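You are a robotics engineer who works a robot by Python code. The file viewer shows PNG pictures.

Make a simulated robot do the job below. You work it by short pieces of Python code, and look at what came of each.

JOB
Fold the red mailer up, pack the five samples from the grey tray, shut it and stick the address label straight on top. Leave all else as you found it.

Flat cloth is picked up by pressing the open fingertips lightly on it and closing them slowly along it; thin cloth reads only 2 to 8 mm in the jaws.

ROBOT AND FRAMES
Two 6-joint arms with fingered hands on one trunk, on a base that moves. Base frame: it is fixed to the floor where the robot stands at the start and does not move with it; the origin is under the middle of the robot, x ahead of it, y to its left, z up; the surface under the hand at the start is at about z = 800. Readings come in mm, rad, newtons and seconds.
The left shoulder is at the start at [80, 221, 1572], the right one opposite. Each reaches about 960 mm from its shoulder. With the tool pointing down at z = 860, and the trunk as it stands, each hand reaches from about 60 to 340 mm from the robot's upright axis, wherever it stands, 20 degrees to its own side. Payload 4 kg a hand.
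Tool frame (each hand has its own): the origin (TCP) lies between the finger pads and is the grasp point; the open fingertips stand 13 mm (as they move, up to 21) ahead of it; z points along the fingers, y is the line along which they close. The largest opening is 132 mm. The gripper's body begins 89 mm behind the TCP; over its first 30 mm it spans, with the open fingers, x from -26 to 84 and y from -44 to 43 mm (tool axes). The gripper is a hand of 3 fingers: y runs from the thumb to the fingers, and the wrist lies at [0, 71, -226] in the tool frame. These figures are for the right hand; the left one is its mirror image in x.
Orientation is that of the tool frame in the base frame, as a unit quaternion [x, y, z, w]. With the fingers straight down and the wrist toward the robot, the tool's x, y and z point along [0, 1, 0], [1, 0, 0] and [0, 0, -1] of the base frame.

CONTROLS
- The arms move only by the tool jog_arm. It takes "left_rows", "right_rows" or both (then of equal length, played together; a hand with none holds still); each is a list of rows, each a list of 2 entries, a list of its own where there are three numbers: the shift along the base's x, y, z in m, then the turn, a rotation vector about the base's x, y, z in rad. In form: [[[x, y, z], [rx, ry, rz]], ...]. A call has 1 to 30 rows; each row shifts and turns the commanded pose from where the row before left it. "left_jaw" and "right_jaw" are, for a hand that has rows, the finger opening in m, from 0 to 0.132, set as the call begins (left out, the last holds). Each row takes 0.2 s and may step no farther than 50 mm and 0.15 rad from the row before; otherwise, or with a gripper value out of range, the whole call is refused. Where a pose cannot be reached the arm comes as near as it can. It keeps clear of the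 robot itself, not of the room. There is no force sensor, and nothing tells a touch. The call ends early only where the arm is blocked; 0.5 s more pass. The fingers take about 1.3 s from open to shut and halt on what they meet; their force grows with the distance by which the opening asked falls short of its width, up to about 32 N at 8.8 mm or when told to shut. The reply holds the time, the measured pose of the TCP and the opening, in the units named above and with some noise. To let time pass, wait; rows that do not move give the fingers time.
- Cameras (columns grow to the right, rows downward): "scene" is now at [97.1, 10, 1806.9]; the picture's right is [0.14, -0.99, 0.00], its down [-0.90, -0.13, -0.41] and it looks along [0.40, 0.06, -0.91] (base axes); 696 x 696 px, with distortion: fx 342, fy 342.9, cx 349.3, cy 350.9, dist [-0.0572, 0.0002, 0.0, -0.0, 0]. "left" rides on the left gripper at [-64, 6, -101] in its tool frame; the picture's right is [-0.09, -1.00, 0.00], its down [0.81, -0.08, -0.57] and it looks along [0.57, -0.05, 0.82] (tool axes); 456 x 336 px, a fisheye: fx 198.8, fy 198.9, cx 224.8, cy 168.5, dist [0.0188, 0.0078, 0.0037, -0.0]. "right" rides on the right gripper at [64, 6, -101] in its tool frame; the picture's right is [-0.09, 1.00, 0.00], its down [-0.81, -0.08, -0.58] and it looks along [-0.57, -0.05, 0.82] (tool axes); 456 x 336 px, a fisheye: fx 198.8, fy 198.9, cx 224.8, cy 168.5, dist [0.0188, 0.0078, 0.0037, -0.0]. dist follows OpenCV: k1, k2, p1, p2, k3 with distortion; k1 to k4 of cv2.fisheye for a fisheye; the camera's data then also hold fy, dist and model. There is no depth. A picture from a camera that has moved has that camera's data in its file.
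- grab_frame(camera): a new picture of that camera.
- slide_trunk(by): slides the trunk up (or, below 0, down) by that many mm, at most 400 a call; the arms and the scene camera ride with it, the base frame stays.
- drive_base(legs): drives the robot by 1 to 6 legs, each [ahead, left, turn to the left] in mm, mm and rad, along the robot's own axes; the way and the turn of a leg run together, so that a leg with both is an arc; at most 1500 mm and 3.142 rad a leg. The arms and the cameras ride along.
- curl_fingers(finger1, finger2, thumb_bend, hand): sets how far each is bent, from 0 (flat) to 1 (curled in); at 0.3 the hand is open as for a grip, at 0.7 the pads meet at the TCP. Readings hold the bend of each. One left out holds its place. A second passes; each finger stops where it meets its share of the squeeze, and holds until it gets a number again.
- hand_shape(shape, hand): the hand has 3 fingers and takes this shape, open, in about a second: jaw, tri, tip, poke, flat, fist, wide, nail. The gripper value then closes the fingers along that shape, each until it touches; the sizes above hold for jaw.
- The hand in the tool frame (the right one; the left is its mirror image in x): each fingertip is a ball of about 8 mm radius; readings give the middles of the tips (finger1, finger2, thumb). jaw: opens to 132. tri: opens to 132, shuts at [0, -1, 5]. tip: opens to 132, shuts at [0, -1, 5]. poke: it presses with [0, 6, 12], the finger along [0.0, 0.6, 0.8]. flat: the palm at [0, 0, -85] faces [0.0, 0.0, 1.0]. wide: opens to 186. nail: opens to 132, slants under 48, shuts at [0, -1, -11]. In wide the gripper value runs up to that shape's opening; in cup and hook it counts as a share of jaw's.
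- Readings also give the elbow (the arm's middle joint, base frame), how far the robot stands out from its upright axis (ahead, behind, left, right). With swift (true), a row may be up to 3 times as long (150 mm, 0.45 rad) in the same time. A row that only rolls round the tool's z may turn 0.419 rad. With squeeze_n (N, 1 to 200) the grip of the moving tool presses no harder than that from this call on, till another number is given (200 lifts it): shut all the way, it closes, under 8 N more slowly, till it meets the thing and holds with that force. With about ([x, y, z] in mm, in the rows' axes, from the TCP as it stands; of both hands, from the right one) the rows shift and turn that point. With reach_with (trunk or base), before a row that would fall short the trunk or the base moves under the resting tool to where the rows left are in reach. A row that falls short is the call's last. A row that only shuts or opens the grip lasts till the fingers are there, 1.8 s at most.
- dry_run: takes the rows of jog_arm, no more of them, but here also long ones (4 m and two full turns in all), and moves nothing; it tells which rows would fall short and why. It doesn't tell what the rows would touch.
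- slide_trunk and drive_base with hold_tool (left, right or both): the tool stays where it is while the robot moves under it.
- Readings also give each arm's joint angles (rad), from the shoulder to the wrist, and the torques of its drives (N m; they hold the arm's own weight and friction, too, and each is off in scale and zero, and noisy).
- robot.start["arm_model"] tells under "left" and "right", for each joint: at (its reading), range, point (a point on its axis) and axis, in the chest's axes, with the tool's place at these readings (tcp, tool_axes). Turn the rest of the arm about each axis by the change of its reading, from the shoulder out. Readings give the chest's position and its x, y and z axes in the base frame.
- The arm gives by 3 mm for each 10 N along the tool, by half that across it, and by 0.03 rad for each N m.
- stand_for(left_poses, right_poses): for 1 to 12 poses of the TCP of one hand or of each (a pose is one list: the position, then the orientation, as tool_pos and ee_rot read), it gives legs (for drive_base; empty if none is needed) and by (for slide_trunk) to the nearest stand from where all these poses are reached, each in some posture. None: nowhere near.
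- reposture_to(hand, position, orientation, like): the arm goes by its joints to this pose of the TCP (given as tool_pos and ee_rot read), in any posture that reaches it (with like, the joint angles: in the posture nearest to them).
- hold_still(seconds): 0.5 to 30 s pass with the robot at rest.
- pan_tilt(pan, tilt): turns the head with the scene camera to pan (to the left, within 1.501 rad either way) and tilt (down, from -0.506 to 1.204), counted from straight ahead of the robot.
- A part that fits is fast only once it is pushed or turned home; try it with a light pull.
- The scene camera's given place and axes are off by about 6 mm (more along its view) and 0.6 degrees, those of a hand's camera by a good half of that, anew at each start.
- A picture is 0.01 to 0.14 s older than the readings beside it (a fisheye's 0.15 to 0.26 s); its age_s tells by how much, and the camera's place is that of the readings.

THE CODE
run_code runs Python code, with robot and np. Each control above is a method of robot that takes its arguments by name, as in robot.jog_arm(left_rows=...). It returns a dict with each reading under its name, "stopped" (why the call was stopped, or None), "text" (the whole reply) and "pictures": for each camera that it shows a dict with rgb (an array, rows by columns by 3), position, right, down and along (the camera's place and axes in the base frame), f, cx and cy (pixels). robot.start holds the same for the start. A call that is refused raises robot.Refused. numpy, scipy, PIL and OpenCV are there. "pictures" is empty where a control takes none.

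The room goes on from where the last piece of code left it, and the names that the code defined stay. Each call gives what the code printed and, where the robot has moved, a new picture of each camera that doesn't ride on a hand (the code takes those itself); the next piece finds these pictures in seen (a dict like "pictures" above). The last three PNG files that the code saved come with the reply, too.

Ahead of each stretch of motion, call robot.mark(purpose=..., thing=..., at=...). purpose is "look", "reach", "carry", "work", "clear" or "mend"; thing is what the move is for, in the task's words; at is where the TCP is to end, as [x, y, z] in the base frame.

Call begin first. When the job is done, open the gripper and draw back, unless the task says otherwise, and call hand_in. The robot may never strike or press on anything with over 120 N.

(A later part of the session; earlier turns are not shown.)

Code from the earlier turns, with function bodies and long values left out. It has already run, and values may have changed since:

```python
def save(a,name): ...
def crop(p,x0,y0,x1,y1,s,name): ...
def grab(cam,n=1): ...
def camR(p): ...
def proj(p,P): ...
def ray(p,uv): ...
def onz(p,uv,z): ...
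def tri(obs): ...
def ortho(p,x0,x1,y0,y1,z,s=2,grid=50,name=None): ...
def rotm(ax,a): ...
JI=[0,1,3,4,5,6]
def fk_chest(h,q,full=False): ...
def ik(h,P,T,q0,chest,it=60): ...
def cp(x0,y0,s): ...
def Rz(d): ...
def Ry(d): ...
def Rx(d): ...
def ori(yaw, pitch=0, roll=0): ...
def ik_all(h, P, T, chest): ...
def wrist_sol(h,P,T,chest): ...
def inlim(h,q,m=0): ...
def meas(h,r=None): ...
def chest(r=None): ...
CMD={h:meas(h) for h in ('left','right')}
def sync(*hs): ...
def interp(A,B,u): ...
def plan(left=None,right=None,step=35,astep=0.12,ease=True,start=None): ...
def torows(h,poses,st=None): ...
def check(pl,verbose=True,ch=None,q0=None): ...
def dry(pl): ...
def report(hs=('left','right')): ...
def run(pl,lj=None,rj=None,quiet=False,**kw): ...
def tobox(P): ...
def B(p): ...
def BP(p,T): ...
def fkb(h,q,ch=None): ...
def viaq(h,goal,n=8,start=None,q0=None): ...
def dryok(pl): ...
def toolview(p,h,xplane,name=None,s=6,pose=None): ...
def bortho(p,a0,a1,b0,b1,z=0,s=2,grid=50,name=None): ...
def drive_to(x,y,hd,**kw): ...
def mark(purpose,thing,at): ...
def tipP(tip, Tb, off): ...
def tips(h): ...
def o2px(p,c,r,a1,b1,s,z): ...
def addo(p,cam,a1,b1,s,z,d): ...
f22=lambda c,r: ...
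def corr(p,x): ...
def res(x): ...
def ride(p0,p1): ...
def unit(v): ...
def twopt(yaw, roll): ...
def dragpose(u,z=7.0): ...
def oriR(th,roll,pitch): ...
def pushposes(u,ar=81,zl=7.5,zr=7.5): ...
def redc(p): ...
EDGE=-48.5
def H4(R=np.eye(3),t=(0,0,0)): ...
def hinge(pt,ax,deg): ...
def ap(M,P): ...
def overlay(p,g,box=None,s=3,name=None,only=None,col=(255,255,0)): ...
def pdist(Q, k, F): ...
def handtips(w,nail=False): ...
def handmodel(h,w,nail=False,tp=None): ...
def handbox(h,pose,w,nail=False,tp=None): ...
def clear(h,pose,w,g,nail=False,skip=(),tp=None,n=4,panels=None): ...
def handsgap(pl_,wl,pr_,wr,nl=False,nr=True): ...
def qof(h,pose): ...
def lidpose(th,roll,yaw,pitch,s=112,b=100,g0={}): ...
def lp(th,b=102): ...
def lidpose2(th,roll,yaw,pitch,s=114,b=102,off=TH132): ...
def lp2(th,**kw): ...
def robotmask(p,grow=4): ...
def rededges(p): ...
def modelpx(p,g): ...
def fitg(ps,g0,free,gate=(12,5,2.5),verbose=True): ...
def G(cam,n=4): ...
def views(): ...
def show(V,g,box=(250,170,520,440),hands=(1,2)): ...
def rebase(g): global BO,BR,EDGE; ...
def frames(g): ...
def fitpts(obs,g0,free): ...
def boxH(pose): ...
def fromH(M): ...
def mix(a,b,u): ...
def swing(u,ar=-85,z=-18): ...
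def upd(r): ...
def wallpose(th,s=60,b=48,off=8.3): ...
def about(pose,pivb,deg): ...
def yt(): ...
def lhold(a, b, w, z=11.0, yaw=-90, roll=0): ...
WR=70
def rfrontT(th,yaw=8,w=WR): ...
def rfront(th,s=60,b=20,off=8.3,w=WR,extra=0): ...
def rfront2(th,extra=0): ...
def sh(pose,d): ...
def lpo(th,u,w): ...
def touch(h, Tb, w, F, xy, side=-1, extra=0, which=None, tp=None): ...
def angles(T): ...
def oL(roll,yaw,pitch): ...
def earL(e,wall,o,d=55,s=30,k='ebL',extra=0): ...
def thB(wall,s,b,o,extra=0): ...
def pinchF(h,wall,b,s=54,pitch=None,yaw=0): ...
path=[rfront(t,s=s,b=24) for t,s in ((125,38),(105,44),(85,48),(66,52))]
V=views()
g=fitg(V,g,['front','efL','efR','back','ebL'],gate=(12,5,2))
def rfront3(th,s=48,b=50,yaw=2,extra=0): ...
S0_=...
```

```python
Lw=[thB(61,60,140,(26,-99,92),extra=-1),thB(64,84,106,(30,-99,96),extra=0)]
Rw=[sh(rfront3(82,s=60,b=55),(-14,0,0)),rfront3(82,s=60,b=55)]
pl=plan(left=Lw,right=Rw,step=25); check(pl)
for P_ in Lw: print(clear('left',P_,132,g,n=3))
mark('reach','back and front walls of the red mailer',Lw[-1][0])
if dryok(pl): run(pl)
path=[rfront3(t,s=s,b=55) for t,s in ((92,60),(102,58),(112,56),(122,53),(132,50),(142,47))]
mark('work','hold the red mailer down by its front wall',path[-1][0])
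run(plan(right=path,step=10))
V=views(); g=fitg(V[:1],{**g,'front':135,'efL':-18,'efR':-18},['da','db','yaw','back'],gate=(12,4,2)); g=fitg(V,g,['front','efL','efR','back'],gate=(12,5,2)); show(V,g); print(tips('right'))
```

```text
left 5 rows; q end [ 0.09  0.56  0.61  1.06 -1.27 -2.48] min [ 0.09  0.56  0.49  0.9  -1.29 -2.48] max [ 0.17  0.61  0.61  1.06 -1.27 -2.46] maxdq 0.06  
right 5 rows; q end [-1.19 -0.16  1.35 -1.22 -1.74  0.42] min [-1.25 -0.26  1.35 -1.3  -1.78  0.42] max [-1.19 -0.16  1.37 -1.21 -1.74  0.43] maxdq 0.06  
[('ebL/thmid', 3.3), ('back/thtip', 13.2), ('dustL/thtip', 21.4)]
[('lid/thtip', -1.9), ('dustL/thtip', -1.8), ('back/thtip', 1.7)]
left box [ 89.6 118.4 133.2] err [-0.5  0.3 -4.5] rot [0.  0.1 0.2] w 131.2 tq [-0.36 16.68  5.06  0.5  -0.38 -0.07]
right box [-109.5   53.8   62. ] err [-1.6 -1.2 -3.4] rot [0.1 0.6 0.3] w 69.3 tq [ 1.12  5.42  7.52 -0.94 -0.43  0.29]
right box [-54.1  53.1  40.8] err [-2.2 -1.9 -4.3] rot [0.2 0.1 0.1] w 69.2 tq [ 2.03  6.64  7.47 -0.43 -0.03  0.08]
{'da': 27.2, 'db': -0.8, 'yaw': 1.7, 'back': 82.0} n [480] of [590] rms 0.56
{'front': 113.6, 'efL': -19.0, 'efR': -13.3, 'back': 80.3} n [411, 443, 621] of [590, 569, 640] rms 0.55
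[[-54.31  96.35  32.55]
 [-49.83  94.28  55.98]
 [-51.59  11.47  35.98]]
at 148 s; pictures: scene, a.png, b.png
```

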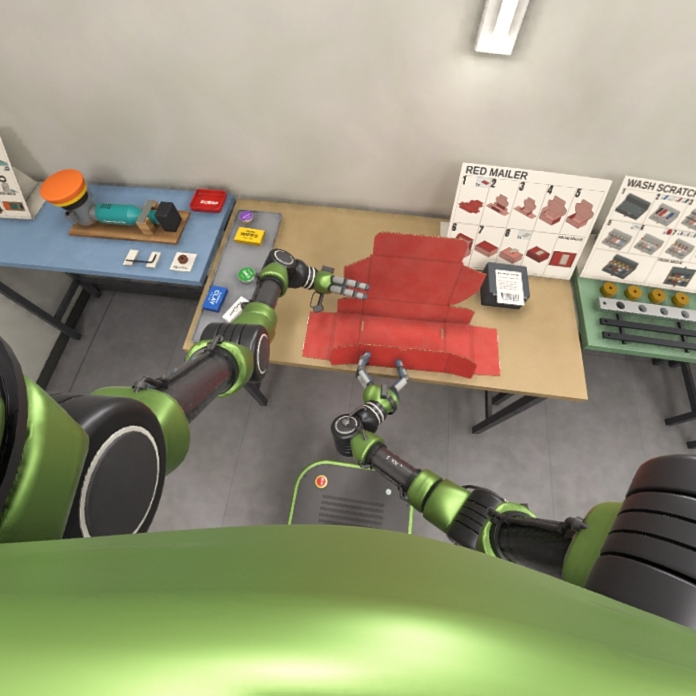

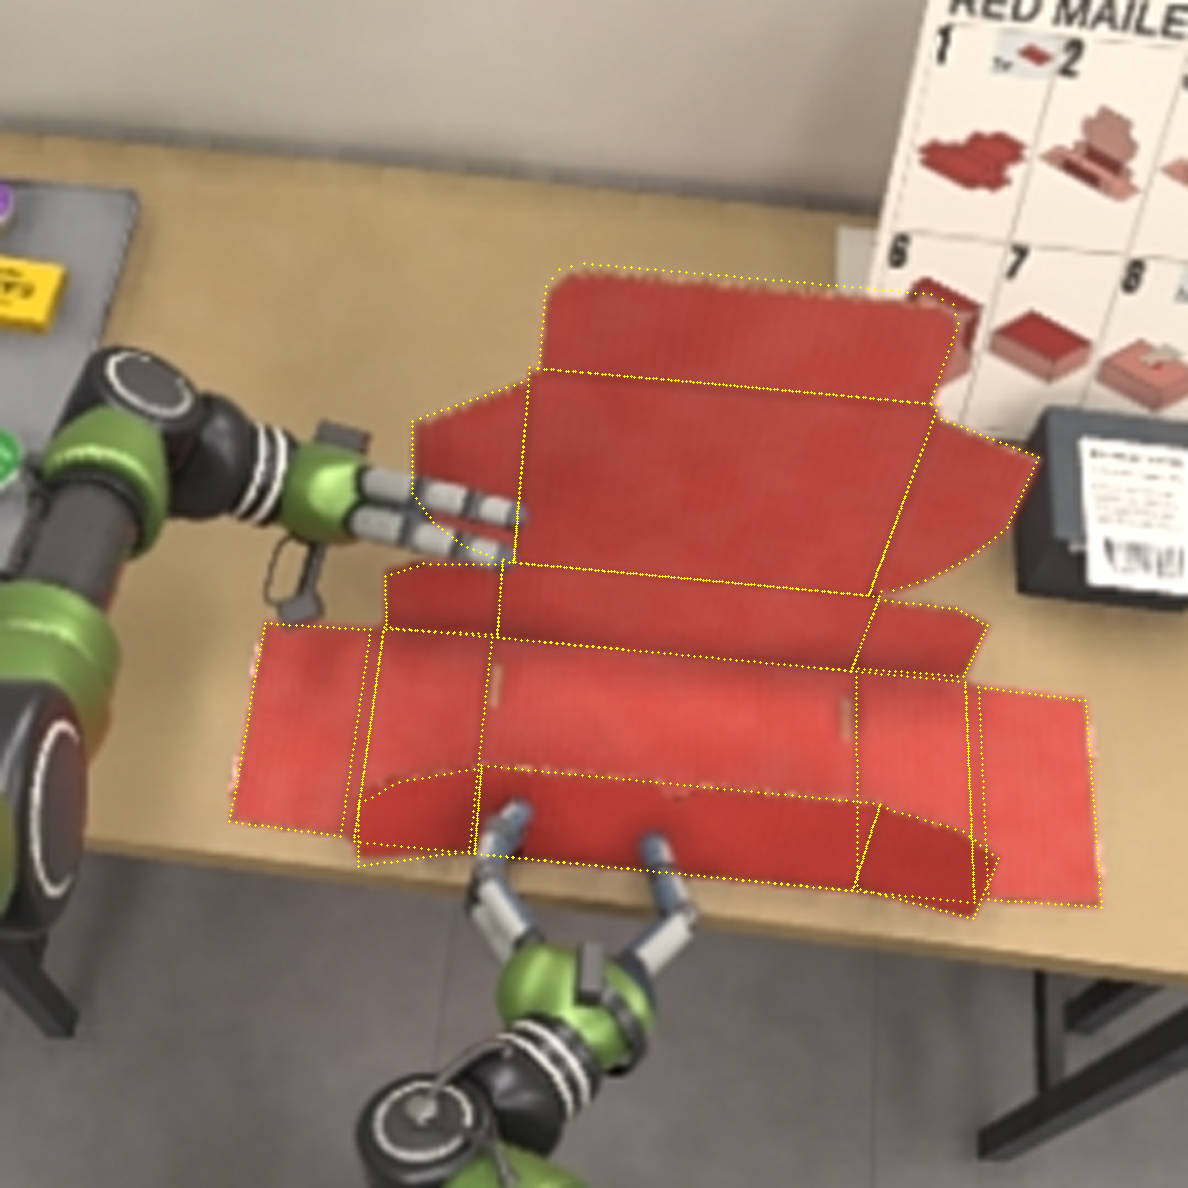

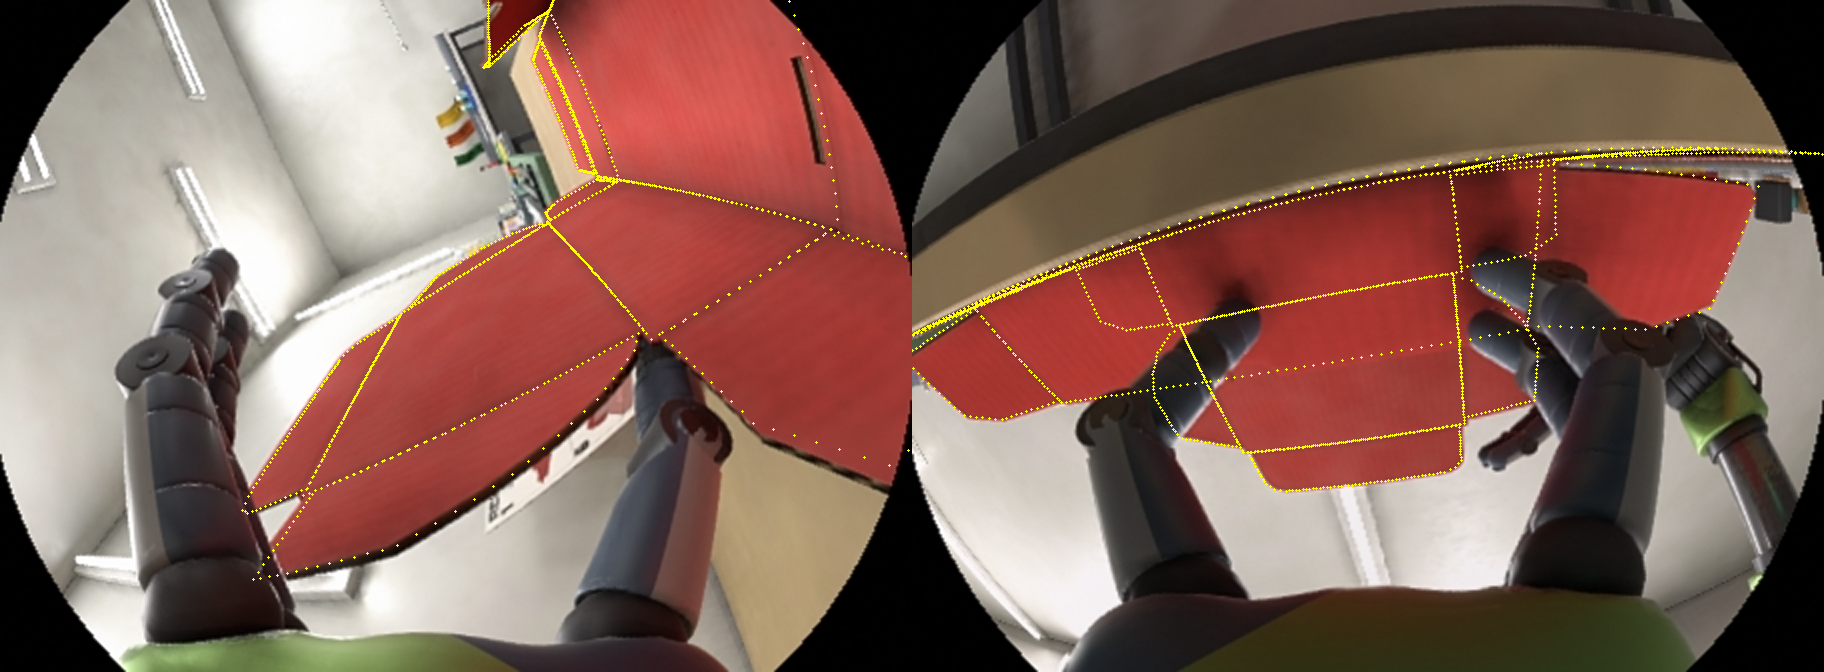

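```python
g['back']=81; rebase(g); print(EDGE,yt(),tips('left'),tips('right'))
path=[thB(79,92,104,(32,-100,98)),thB(81,110,102,(34,-102,100))]+[sh(lp2(t),(1,0,3)) for t in (86,92,96,100,104,107,114)]
pl=plan(left=path,step=20,astep=0.12); check(pl)
mark('work','crease the back wall of the red mailer deeper',lp2(150,s=72,b=85)[0])
if dryok(pl): run(pl)
V=views(); g=fitg(V[:1],{**g,'back':108,'lid':3},['da','db','yaw'],gate=(12,4,2)); g=fitg(V,g,['front','back','lid'],gate=(14,5,2)); show(V,g); print(tips('right'))
```

```text
-103.40283539423146 1.8945043556372854 [[ 19.95 123.01 191.24]
 [ 39.38 118.28 204.23]
 [102.08 105.21  67.97]] [[-78.54  99.55  32.55]
 [-74.13  97.35  55.98]
 [-78.39  14.63  35.98]]
left 9 rows; q end [ 0.02  0.54  0.9   0.75 -1.68 -1.94] min [ 0.02  0.54  0.23  0.75 -1.68 -2.53] max [ 0.1   0.82  0.9   1.07 -1.28 -1.94] maxdq 0.30 BAD [(4, 5)]
left box [ 36.5 100.8 185.2] err [-2.6 -0.2 -2.5] rot [ 0.2 -0.3  0.3] w 131.9 tq [-0.56 14.8   6.37  0.41 -0.43 -0.05]
{'da': 5.4, 'db': 1.6, 'yaw': 0.4} n [349] of [447] rms 0.55
{'front': 105.8, 'back': 109.6, 'lid': 6.7} n [353, 218, 455] of [447, 599, 506] rms 0.65
[[-78.32 100.04  32.4 ]
 [-72.76  98.25  56.73]
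 [-77.93  15.11  35.53]]
at 151 s; pictures: scene, a.png, b.png
```

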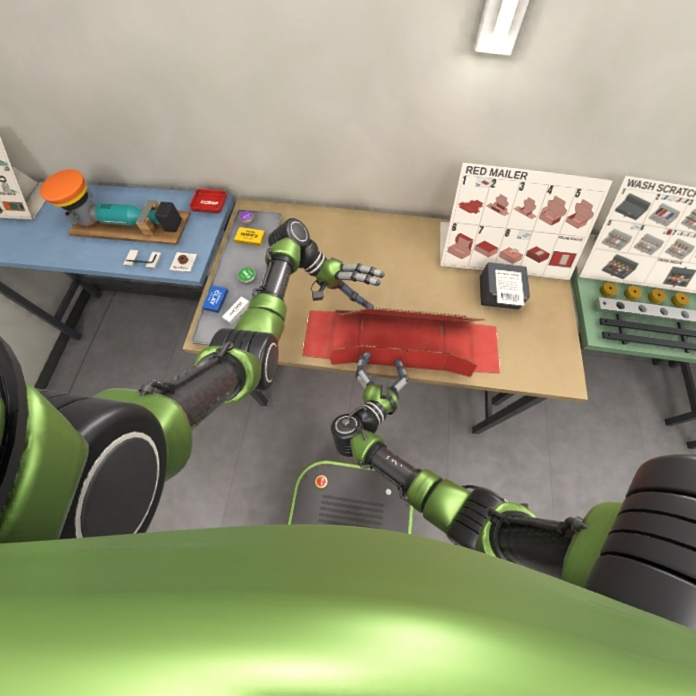

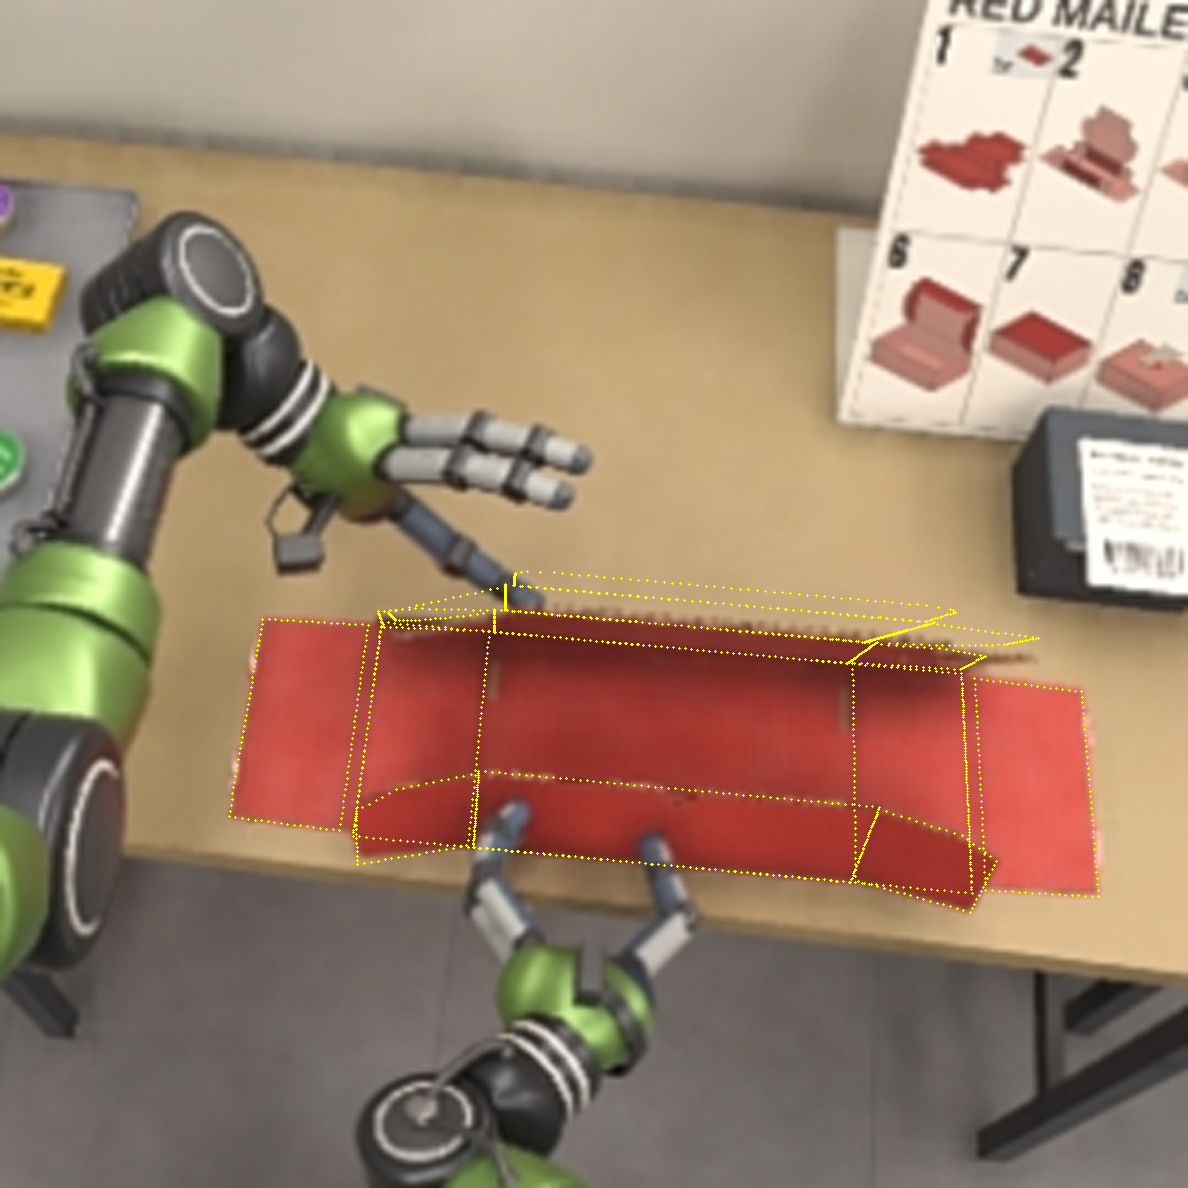

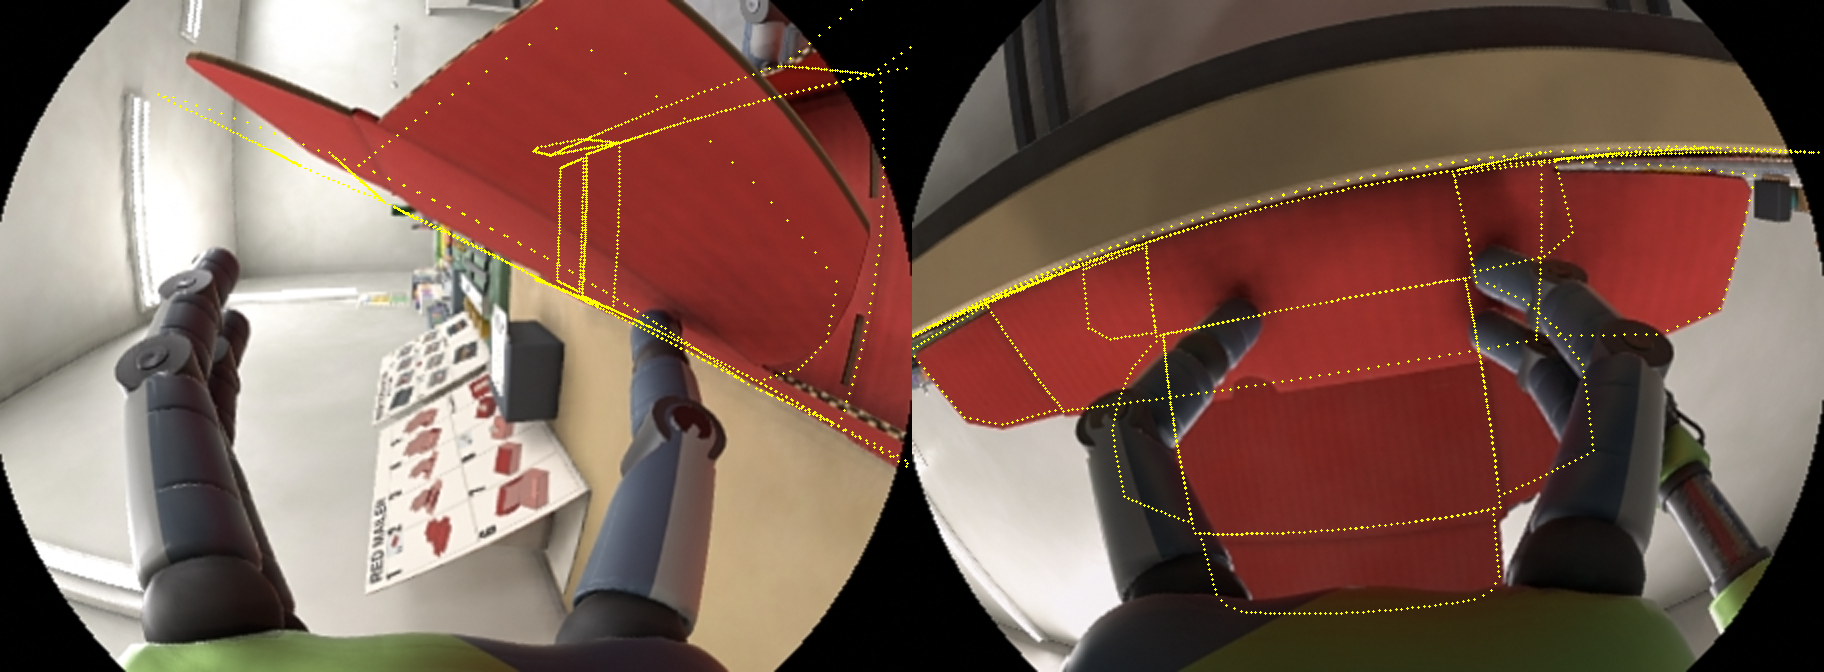

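```python
rebase(g); print(EDGE)
path=[sh(lp2(t,s=s,b=b),(1,0,1)) for t,s,b in [(120,102,98),(126,92,92),(132,83,86),(138,76,80)]]
Rg=sh(CMD['right'],(14,0,0))
pl=plan(left=path,right=[interp(CMD['right'],Rg,u) for u in (0.1,0.35,0.65,1)],step=15); check(pl)
if dryok(pl): run(pl)
V=views(); g=fitg(V[:1],{**g,'back':137,'lid':2,'front':125},['da','db','yaw','back'],gate=(12,4,2)); g=fitg(V,g,['front','back','lid'],gate=(14,5,2)); show(V,g); print(tips('right'),tips('left'))
```

```text
-108.75152490459274
left 7 rows; q end [-0.15  0.32  1.29  0.41 -1.5  -1.66] min [-0.15  0.32  0.95  0.41 -1.67 -1.91] max [ 0.01  0.52  1.29  0.72 -1.5  -1.66] maxdq 0.09  
right 7 rows; q end [-0.98 -0.05  1.19 -1.31 -1.54  0.36] min [-1.01 -0.07  1.19 -1.31 -1.57  0.36] max [-0.98 -0.05  1.21 -1.29 -1.54  0.37] maxdq 0.01  
left box [ 14.3  54.5 128.5] err [ 0.2  1.8 -0.1] rot [ 0.7 -1.2  0.3] w 130.8 tq [-3.21  7.05  2.37 -0.3  -0.86 -0.2 ]
right box [-71.9  55.3  40.7] err [-3.4 -1.8 -4.4] rot [0.2 0.5 0.2] w 68.8 tq [ 2.91 10.71  7.88 -1.12 -0.22  0.36]
{'da': 7.6, 'db': -0.8, 'yaw': -0.3, 'back': 141.2} n [267] of [353] rms 0.48
{'front': 118.0, 'back': 137.2, 'lid': 5.4} n [267, 313, 548] of [353, 342, 606] rms 0.60
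[[-70.64  98.54  32.42]
 [-65.    96.81  56.74]
 [-71.45  10.72  35.84]] [[-15.66  22.28 188.33]
 [  6.69  15.37 192.95]
 [ 32.    80.35  63.47]]
at 153 s; pictures: scene, a.png, b.png
```

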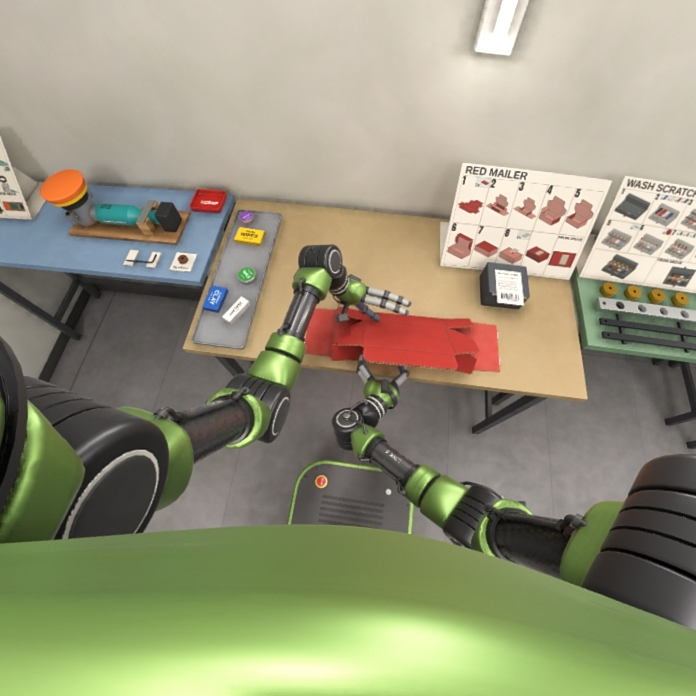

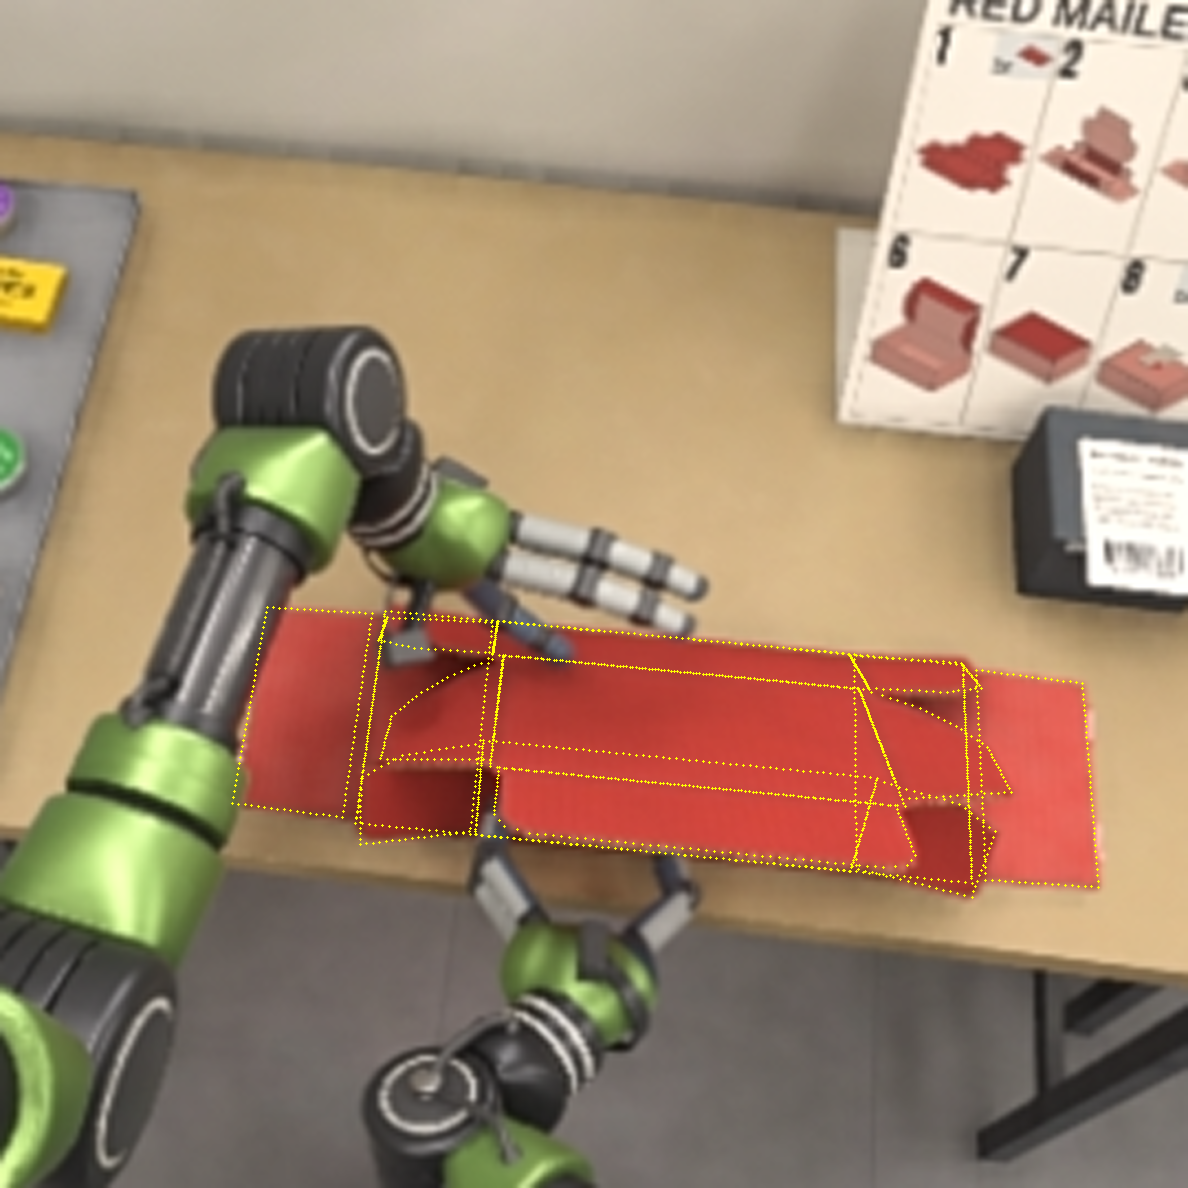

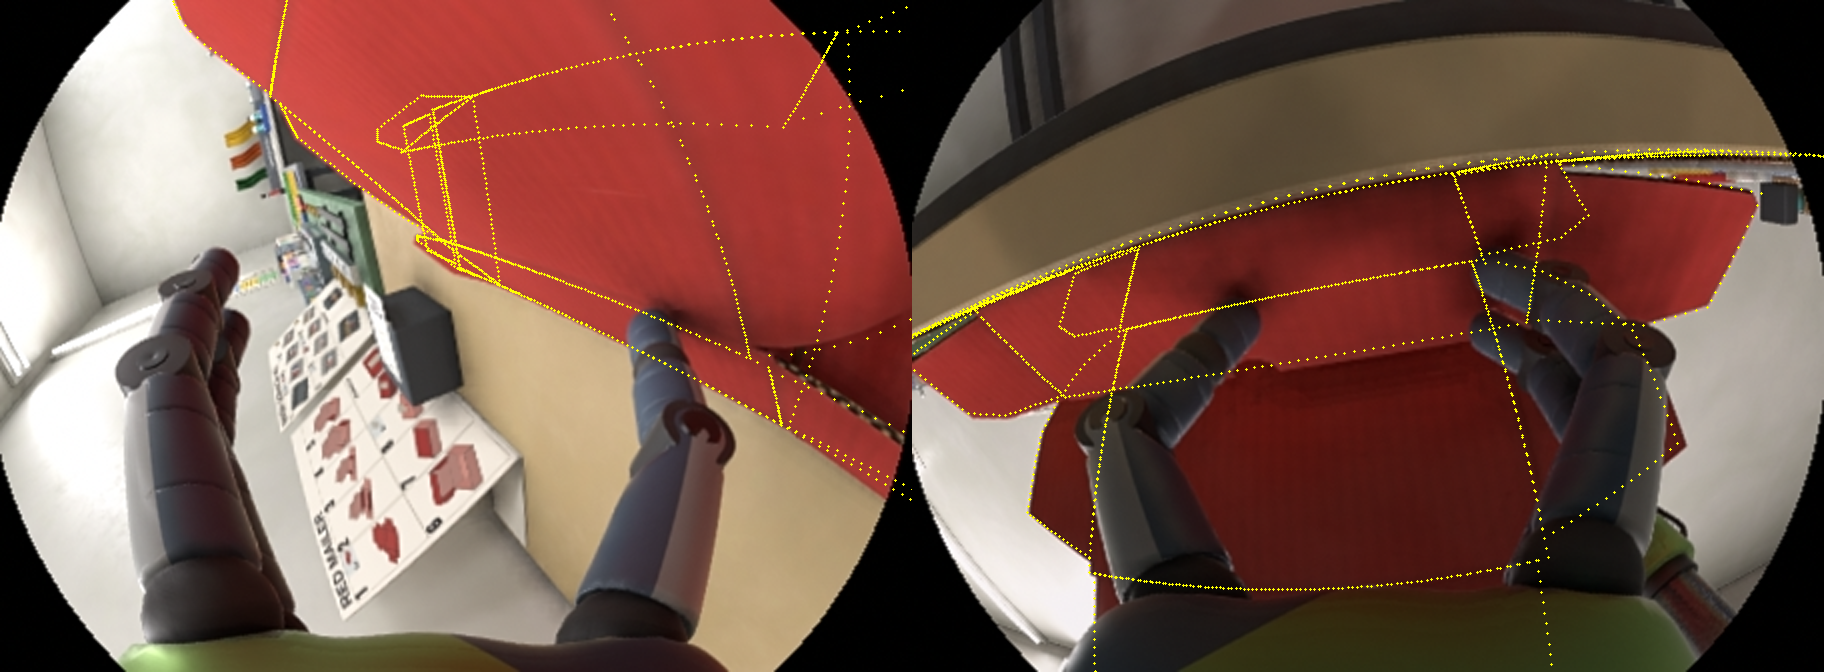

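```python
g['back']=141; g['lid']=1; rebase(g); print(EDGE)
path=[sh(lp2(t,s=s,b=b),(1+d,0,0)) for t,s,b,d in [(144,79,80,1),(148,76,80,2),(151,74,80,3)]]
Rg=sh(CMD['right'],(9,0,2))
pl=plan(left=path,right=[interp(CMD['right'],Rg,u) for u in (0.5,0.9,1)],step=6); check(pl)
if dryok(pl): run(pl)
V=views(); g=fitg(V[:1],{**g,'back':150,'lid':1,'front':125,'ebL':-20,'ebR':-20},['da','db','yaw','back'],gate=(12,4,2)); g=fitg(V,g,['front','back','lid','ebL','ebR'],gate=(10,5,2)); show(V,g); print(tips('right'),tips('left'))
```

```text
-116.39573668902283
left 5 rows; q end [-0.2   0.24  1.38  0.31 -1.38 -1.59] min [-0.2   0.24  1.3   0.31 -1.49 -1.65] max [-0.16  0.31  1.38  0.39 -1.38 -1.59] maxdq 0.04  
right 5 rows; q end [-0.95 -0.03  1.17 -1.32 -1.52  0.35] min [-0.97 -0.04  1.17 -1.32 -1.54  0.35] max [-0.95 -0.03  1.18 -1.31 -1.52  0.36] maxdq 0.01  
left box [ -2.5  48.8 115.7] err [-3.9  1.6  5.9] rot [ 1.3 -1.   0.8] w 130.9 tq [-0.31  4.44 -0.44 -1.76 -0.04 -0.04]
right box [-71.7  56.7  44.5] err [-4.3 -0.7 -2.6] rot [0.2 0.1 0.1] w 68.6 tq [ 0.86  9.4   7.46 -0.74 -0.13  0.2 ]
{'da': 1.3, 'db': -1.7, 'yaw': -0.5, 'back': 147.2} n [212] of [301] rms 0.31
{'front': 121.9, 'back': 147.5, 'lid': 0.3, 'ebL': -20.2, 'ebR': -21.8} n [212, 371, 701] of [301, 371, 738] rms 0.53
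[[-70.53  99.97  36.25]
 [-65.06  98.25  60.61]
 [-71.05  12.15  39.62]] [[-36.19  10.14 169.37]
 [-14.     4.39 175.98]
 [ 18.98  79.14  56.43]]
at 157 s; pictures: scene, a.png, b.png
```

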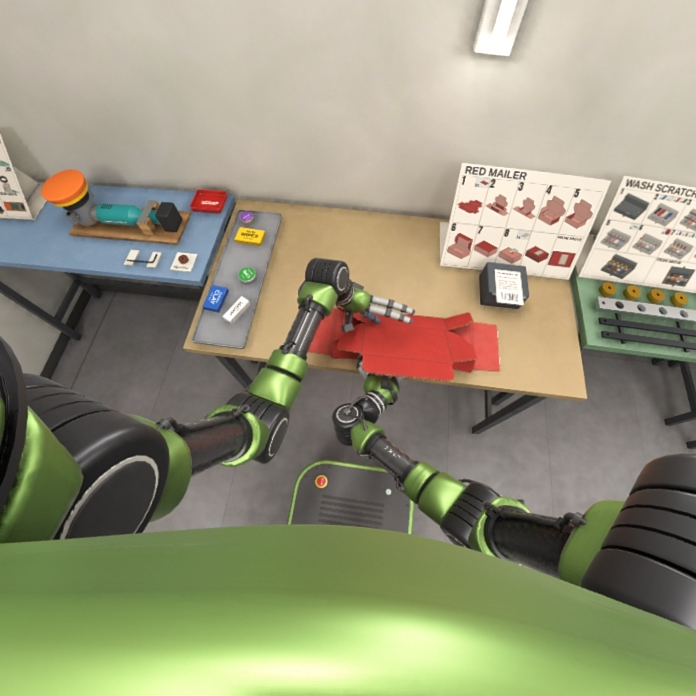

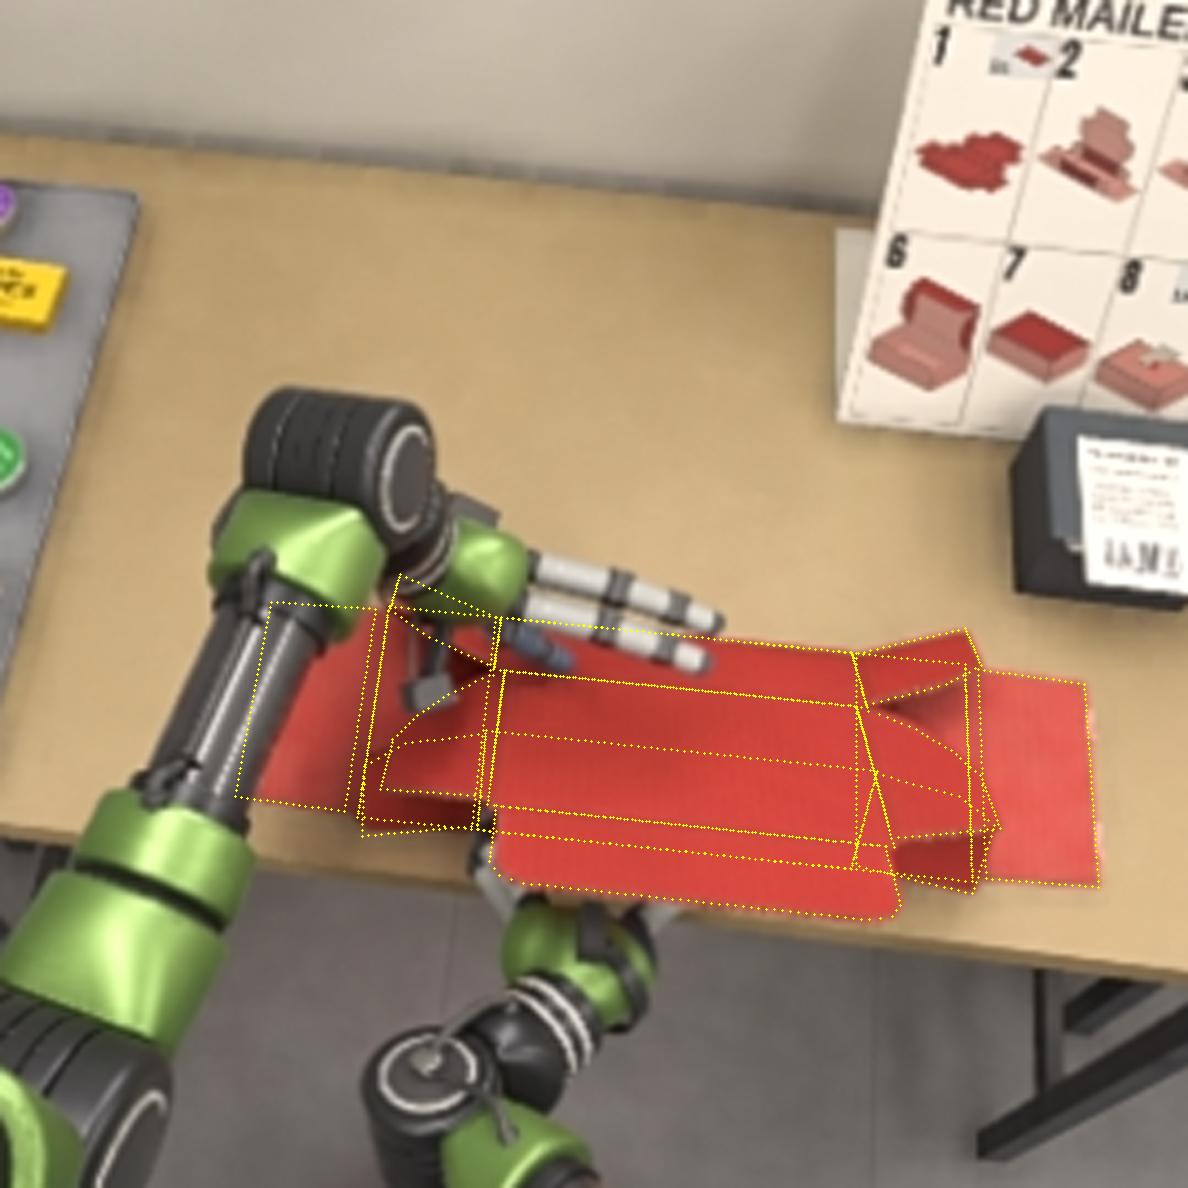

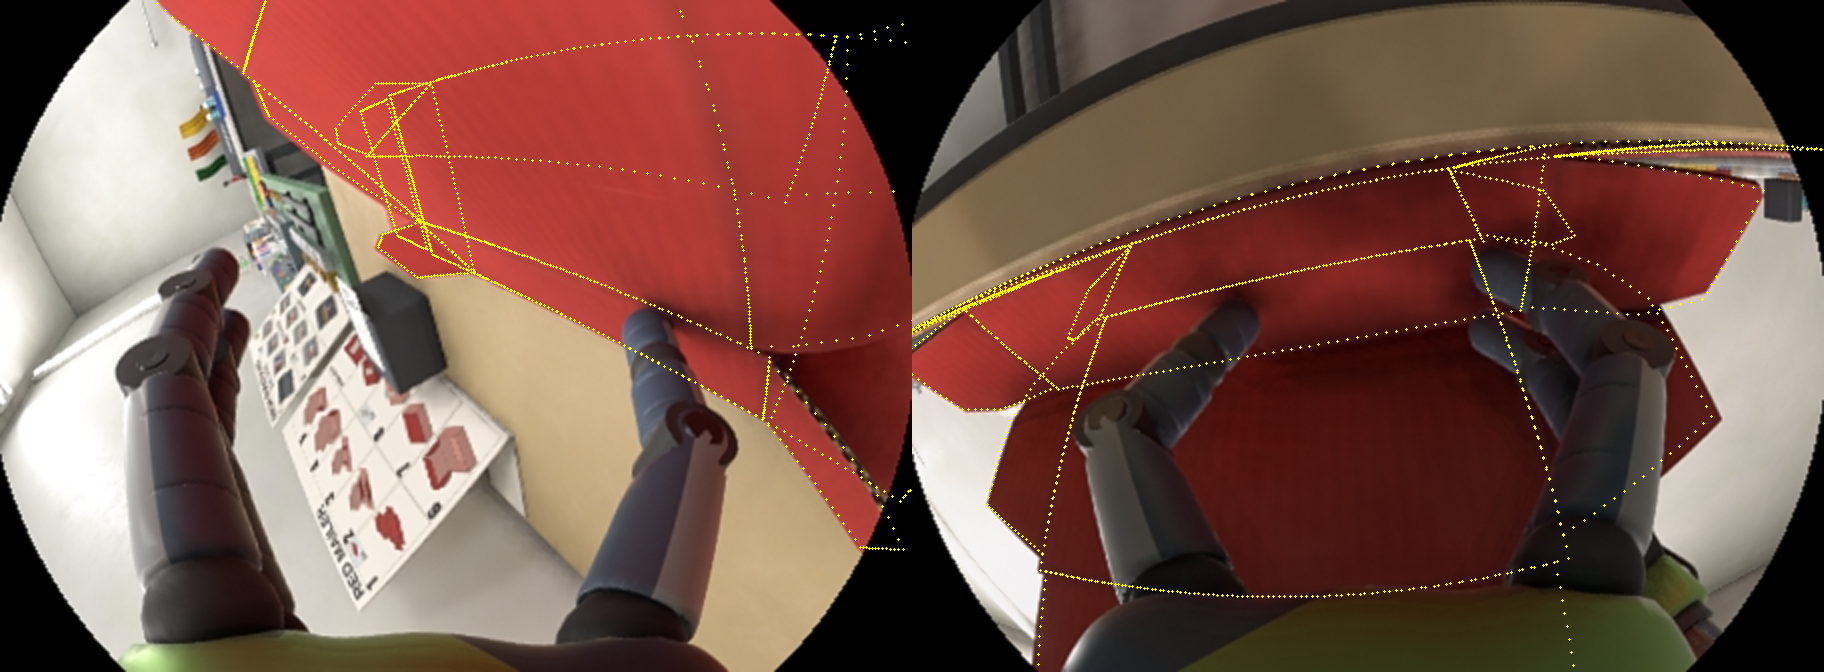

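```python
for k in range(3):
    upd(robot.hold_still(seconds=6)); report(('left',))
    V=views(); g=fitg(V,g,['front','back','lid','ebL','ebR'],gate=(5,2))
```

```text
left box [ -3.4  46.5 111.8] err [-4.8 -0.7  2. ] rot [ 0.9 -0.4  0.8] w 131.3 tq [ 0.68  8.38  3.3  -1.17  0.18 -0.12]
{'front': 123.1, 'back': 147.4, 'lid': 2.4, 'ebL': -28.1, 'ebR': -48.6} n [218, 305, 666] of [307, 409, 693] rms 0.75
left box [ -3.3  46.7 111.8] err [-4.7 -0.5  2. ] rot [ 0.9 -0.4  0.8] w 131.9 tq [ 0.38  8.05  3.37 -1.29  0.29 -0.11]
{'front': 123.1, 'back': 148.2, 'lid': 0.9, 'ebL': -33.0, 'ebR': -51.8} n [219, 303, 653] of [307, 416, 686] rms 0.78
left box [ -3.5  47.3 110.4] err [-4.9  0.   0.6] rot [ 0.9 -0.4  0.7] w 130.3 tq [ 1.16  8.47  2.3  -1.28  0.3  -0.07]
{'front': 123.3, 'back': 151.9, 'lid': -4.5, 'ebL': -46.2, 'ebR': -53.6} n [216, 377, 668] of [308, 412, 698] rms 0.75
at 177 s; pictures: scene
```

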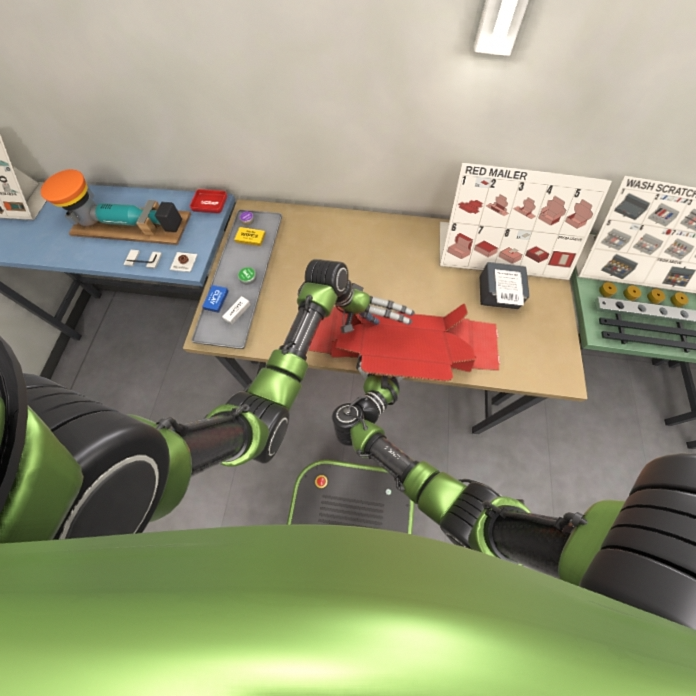

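```python
g=fitg(V[:1],g,['da','db','yaw'],gate=(4,2)); g=fitg(V,{**g,'back':154,'lid':-7,'ebL':-50},['back','lid','ebL','ebR','front'],gate=(10,5,2)); show(V,g); print(tips('left'),clear('left',meas('left'),132,g,n=4))
```

```text
{'da': 2.7, 'db': 0.4, 'yaw': 0.0} n [217] of [308] rms 0.73
{'back': 152.5, 'lid': -4.7, 'ebL': -48.8, 'ebR': -49.9, 'front': 123.0} n [218, 386, 661] of [308, 412, 698] rms 0.62
[[-36.7    8.94 164.66]
 [-14.46   3.21 171.07]
 [ 18.13  81.24  47.97]] [('lid/thtip', 1.4), ('back/thtip', 1.8), ('dustL/thmid', 17.8), ('ebL/thmid', 23.6)]
at 177 s; pictures: a.png, b.png
```

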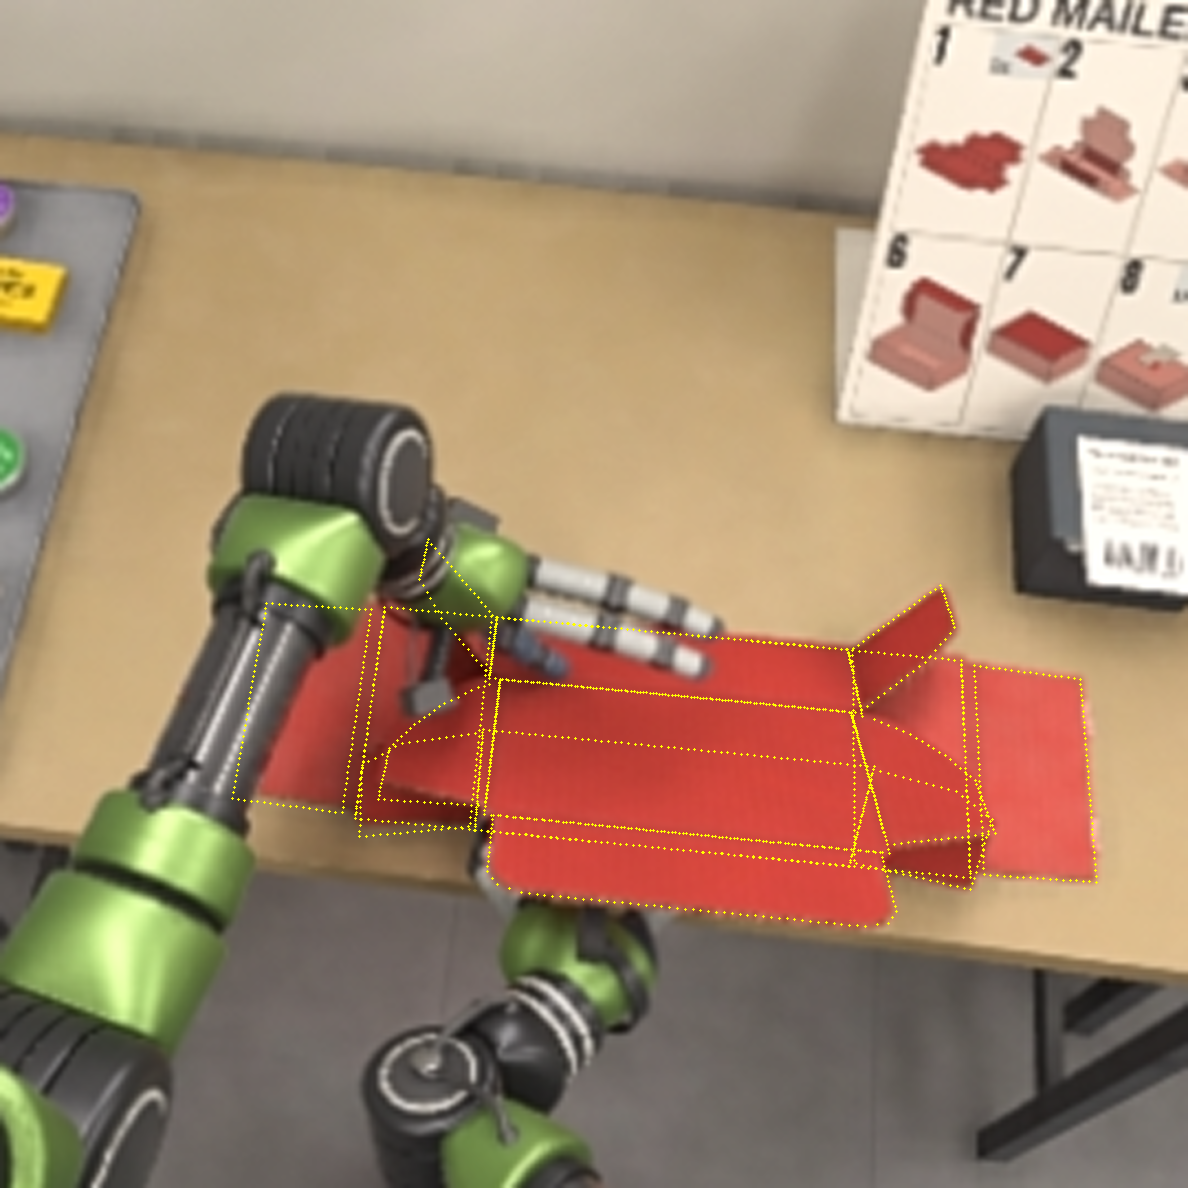

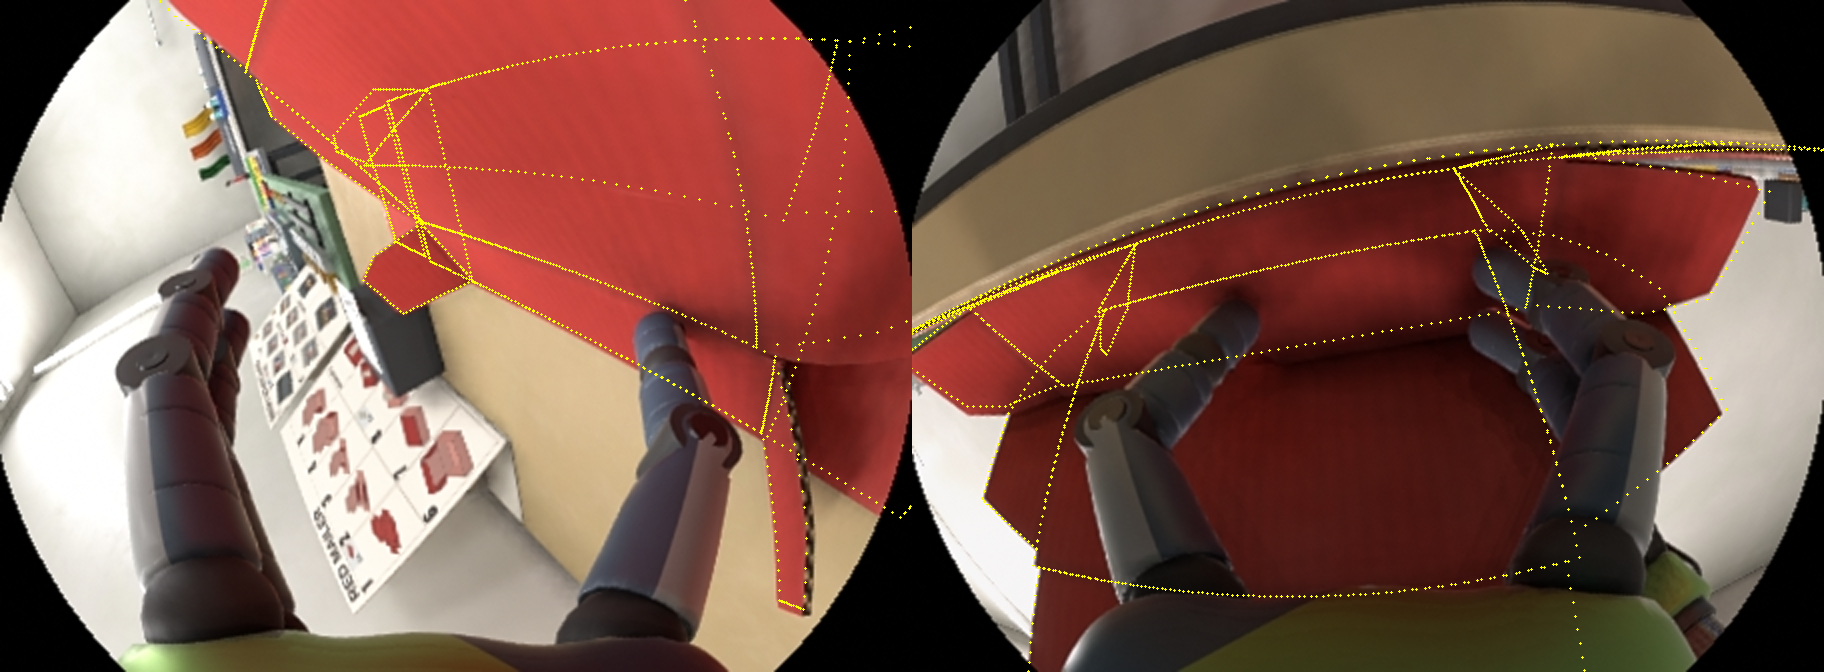

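```python
rebase(g); print(EDGE)
seq=[(146,76,80,0),(138,78,82,-3),(132,84,86,-8),(126,93,92,-14),(120,103,98,-20),(114,112,102,-25)]
path=[sh(lp2(t,s=s,b=b),(1+d,0,1)) for t,s,b,d in seq]
Rs=[sh(CMD['right'],(d,0,0)) for d in (-3,-11,-19,-27,-34,-41)]
pl=plan(left=path,right=Rs,step=15); check(pl)
mark('clear','back and front walls of the red mailer',path[-1][0])
if dryok(pl): run(pl)
V=views(); g=fitg(V[:1],{**g,'da':-22,'back':114,'lid':0,'front':100,'ebL':-25,'ebR':-25},['da','db','yaw'],gate=(12,4,2)); g=fitg(V,g,['front','back','ebL','ebR'],gate=(14,5,2)); show(V,g); print(tips('right'),tips('left'))
```

```text
-119.11170451648627
left 8 rows; q end [ 0.02  0.52  0.91  0.75 -1.68 -1.94] min [-0.19  0.27  0.91  0.33 -1.68 -1.94] max [ 0.02  0.52  1.35  0.75 -1.42 -1.61] maxdq 0.11  
right 8 rows; q end [-1.06 -0.1   1.24 -1.27 -1.61  0.37] min [-1.06 -0.1   1.18 -1.31 -1.61  0.35] max [-0.95 -0.04  1.24 -1.27 -1.52  0.37] maxdq 0.02  
left box [ 12.1 101.3 179.8] err [-2.8  0.3 -4. ] rot [ 0.1 -0.   0.4] w 131.7 tq [ 0.71 16.42  5.09  0.37 -0.38 -0.22]
right box [-112.1   56.    44. ] err [-1.  -1.  -3.1] rot [0.2 0.3 0.2] w 68.8 tq [ 1.22  6.39  7.77 -0.97 -0.47  0.3 ]
{'da': -1.0, 'db': 6.9, 'yaw': 2.2} n [372] of [462] rms 0.45
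{'front': 90.5, 'back': 117.2, 'ebL': -24.3, 'ebR': -25.8} n [370, 192, 487] of [462, 424, 497] rms 0.51
[[-111.41   99.46   36.35]
 [-105.48   97.53   60.05]
 [-111.71   13.14   38.9 ]] [[ -5.86  96.07 251.65]
 [ 16.19  87.32 254.15]
 [ 15.99 102.81 105.61]]
at 179 s; pictures: scene, a.png, b.png
```

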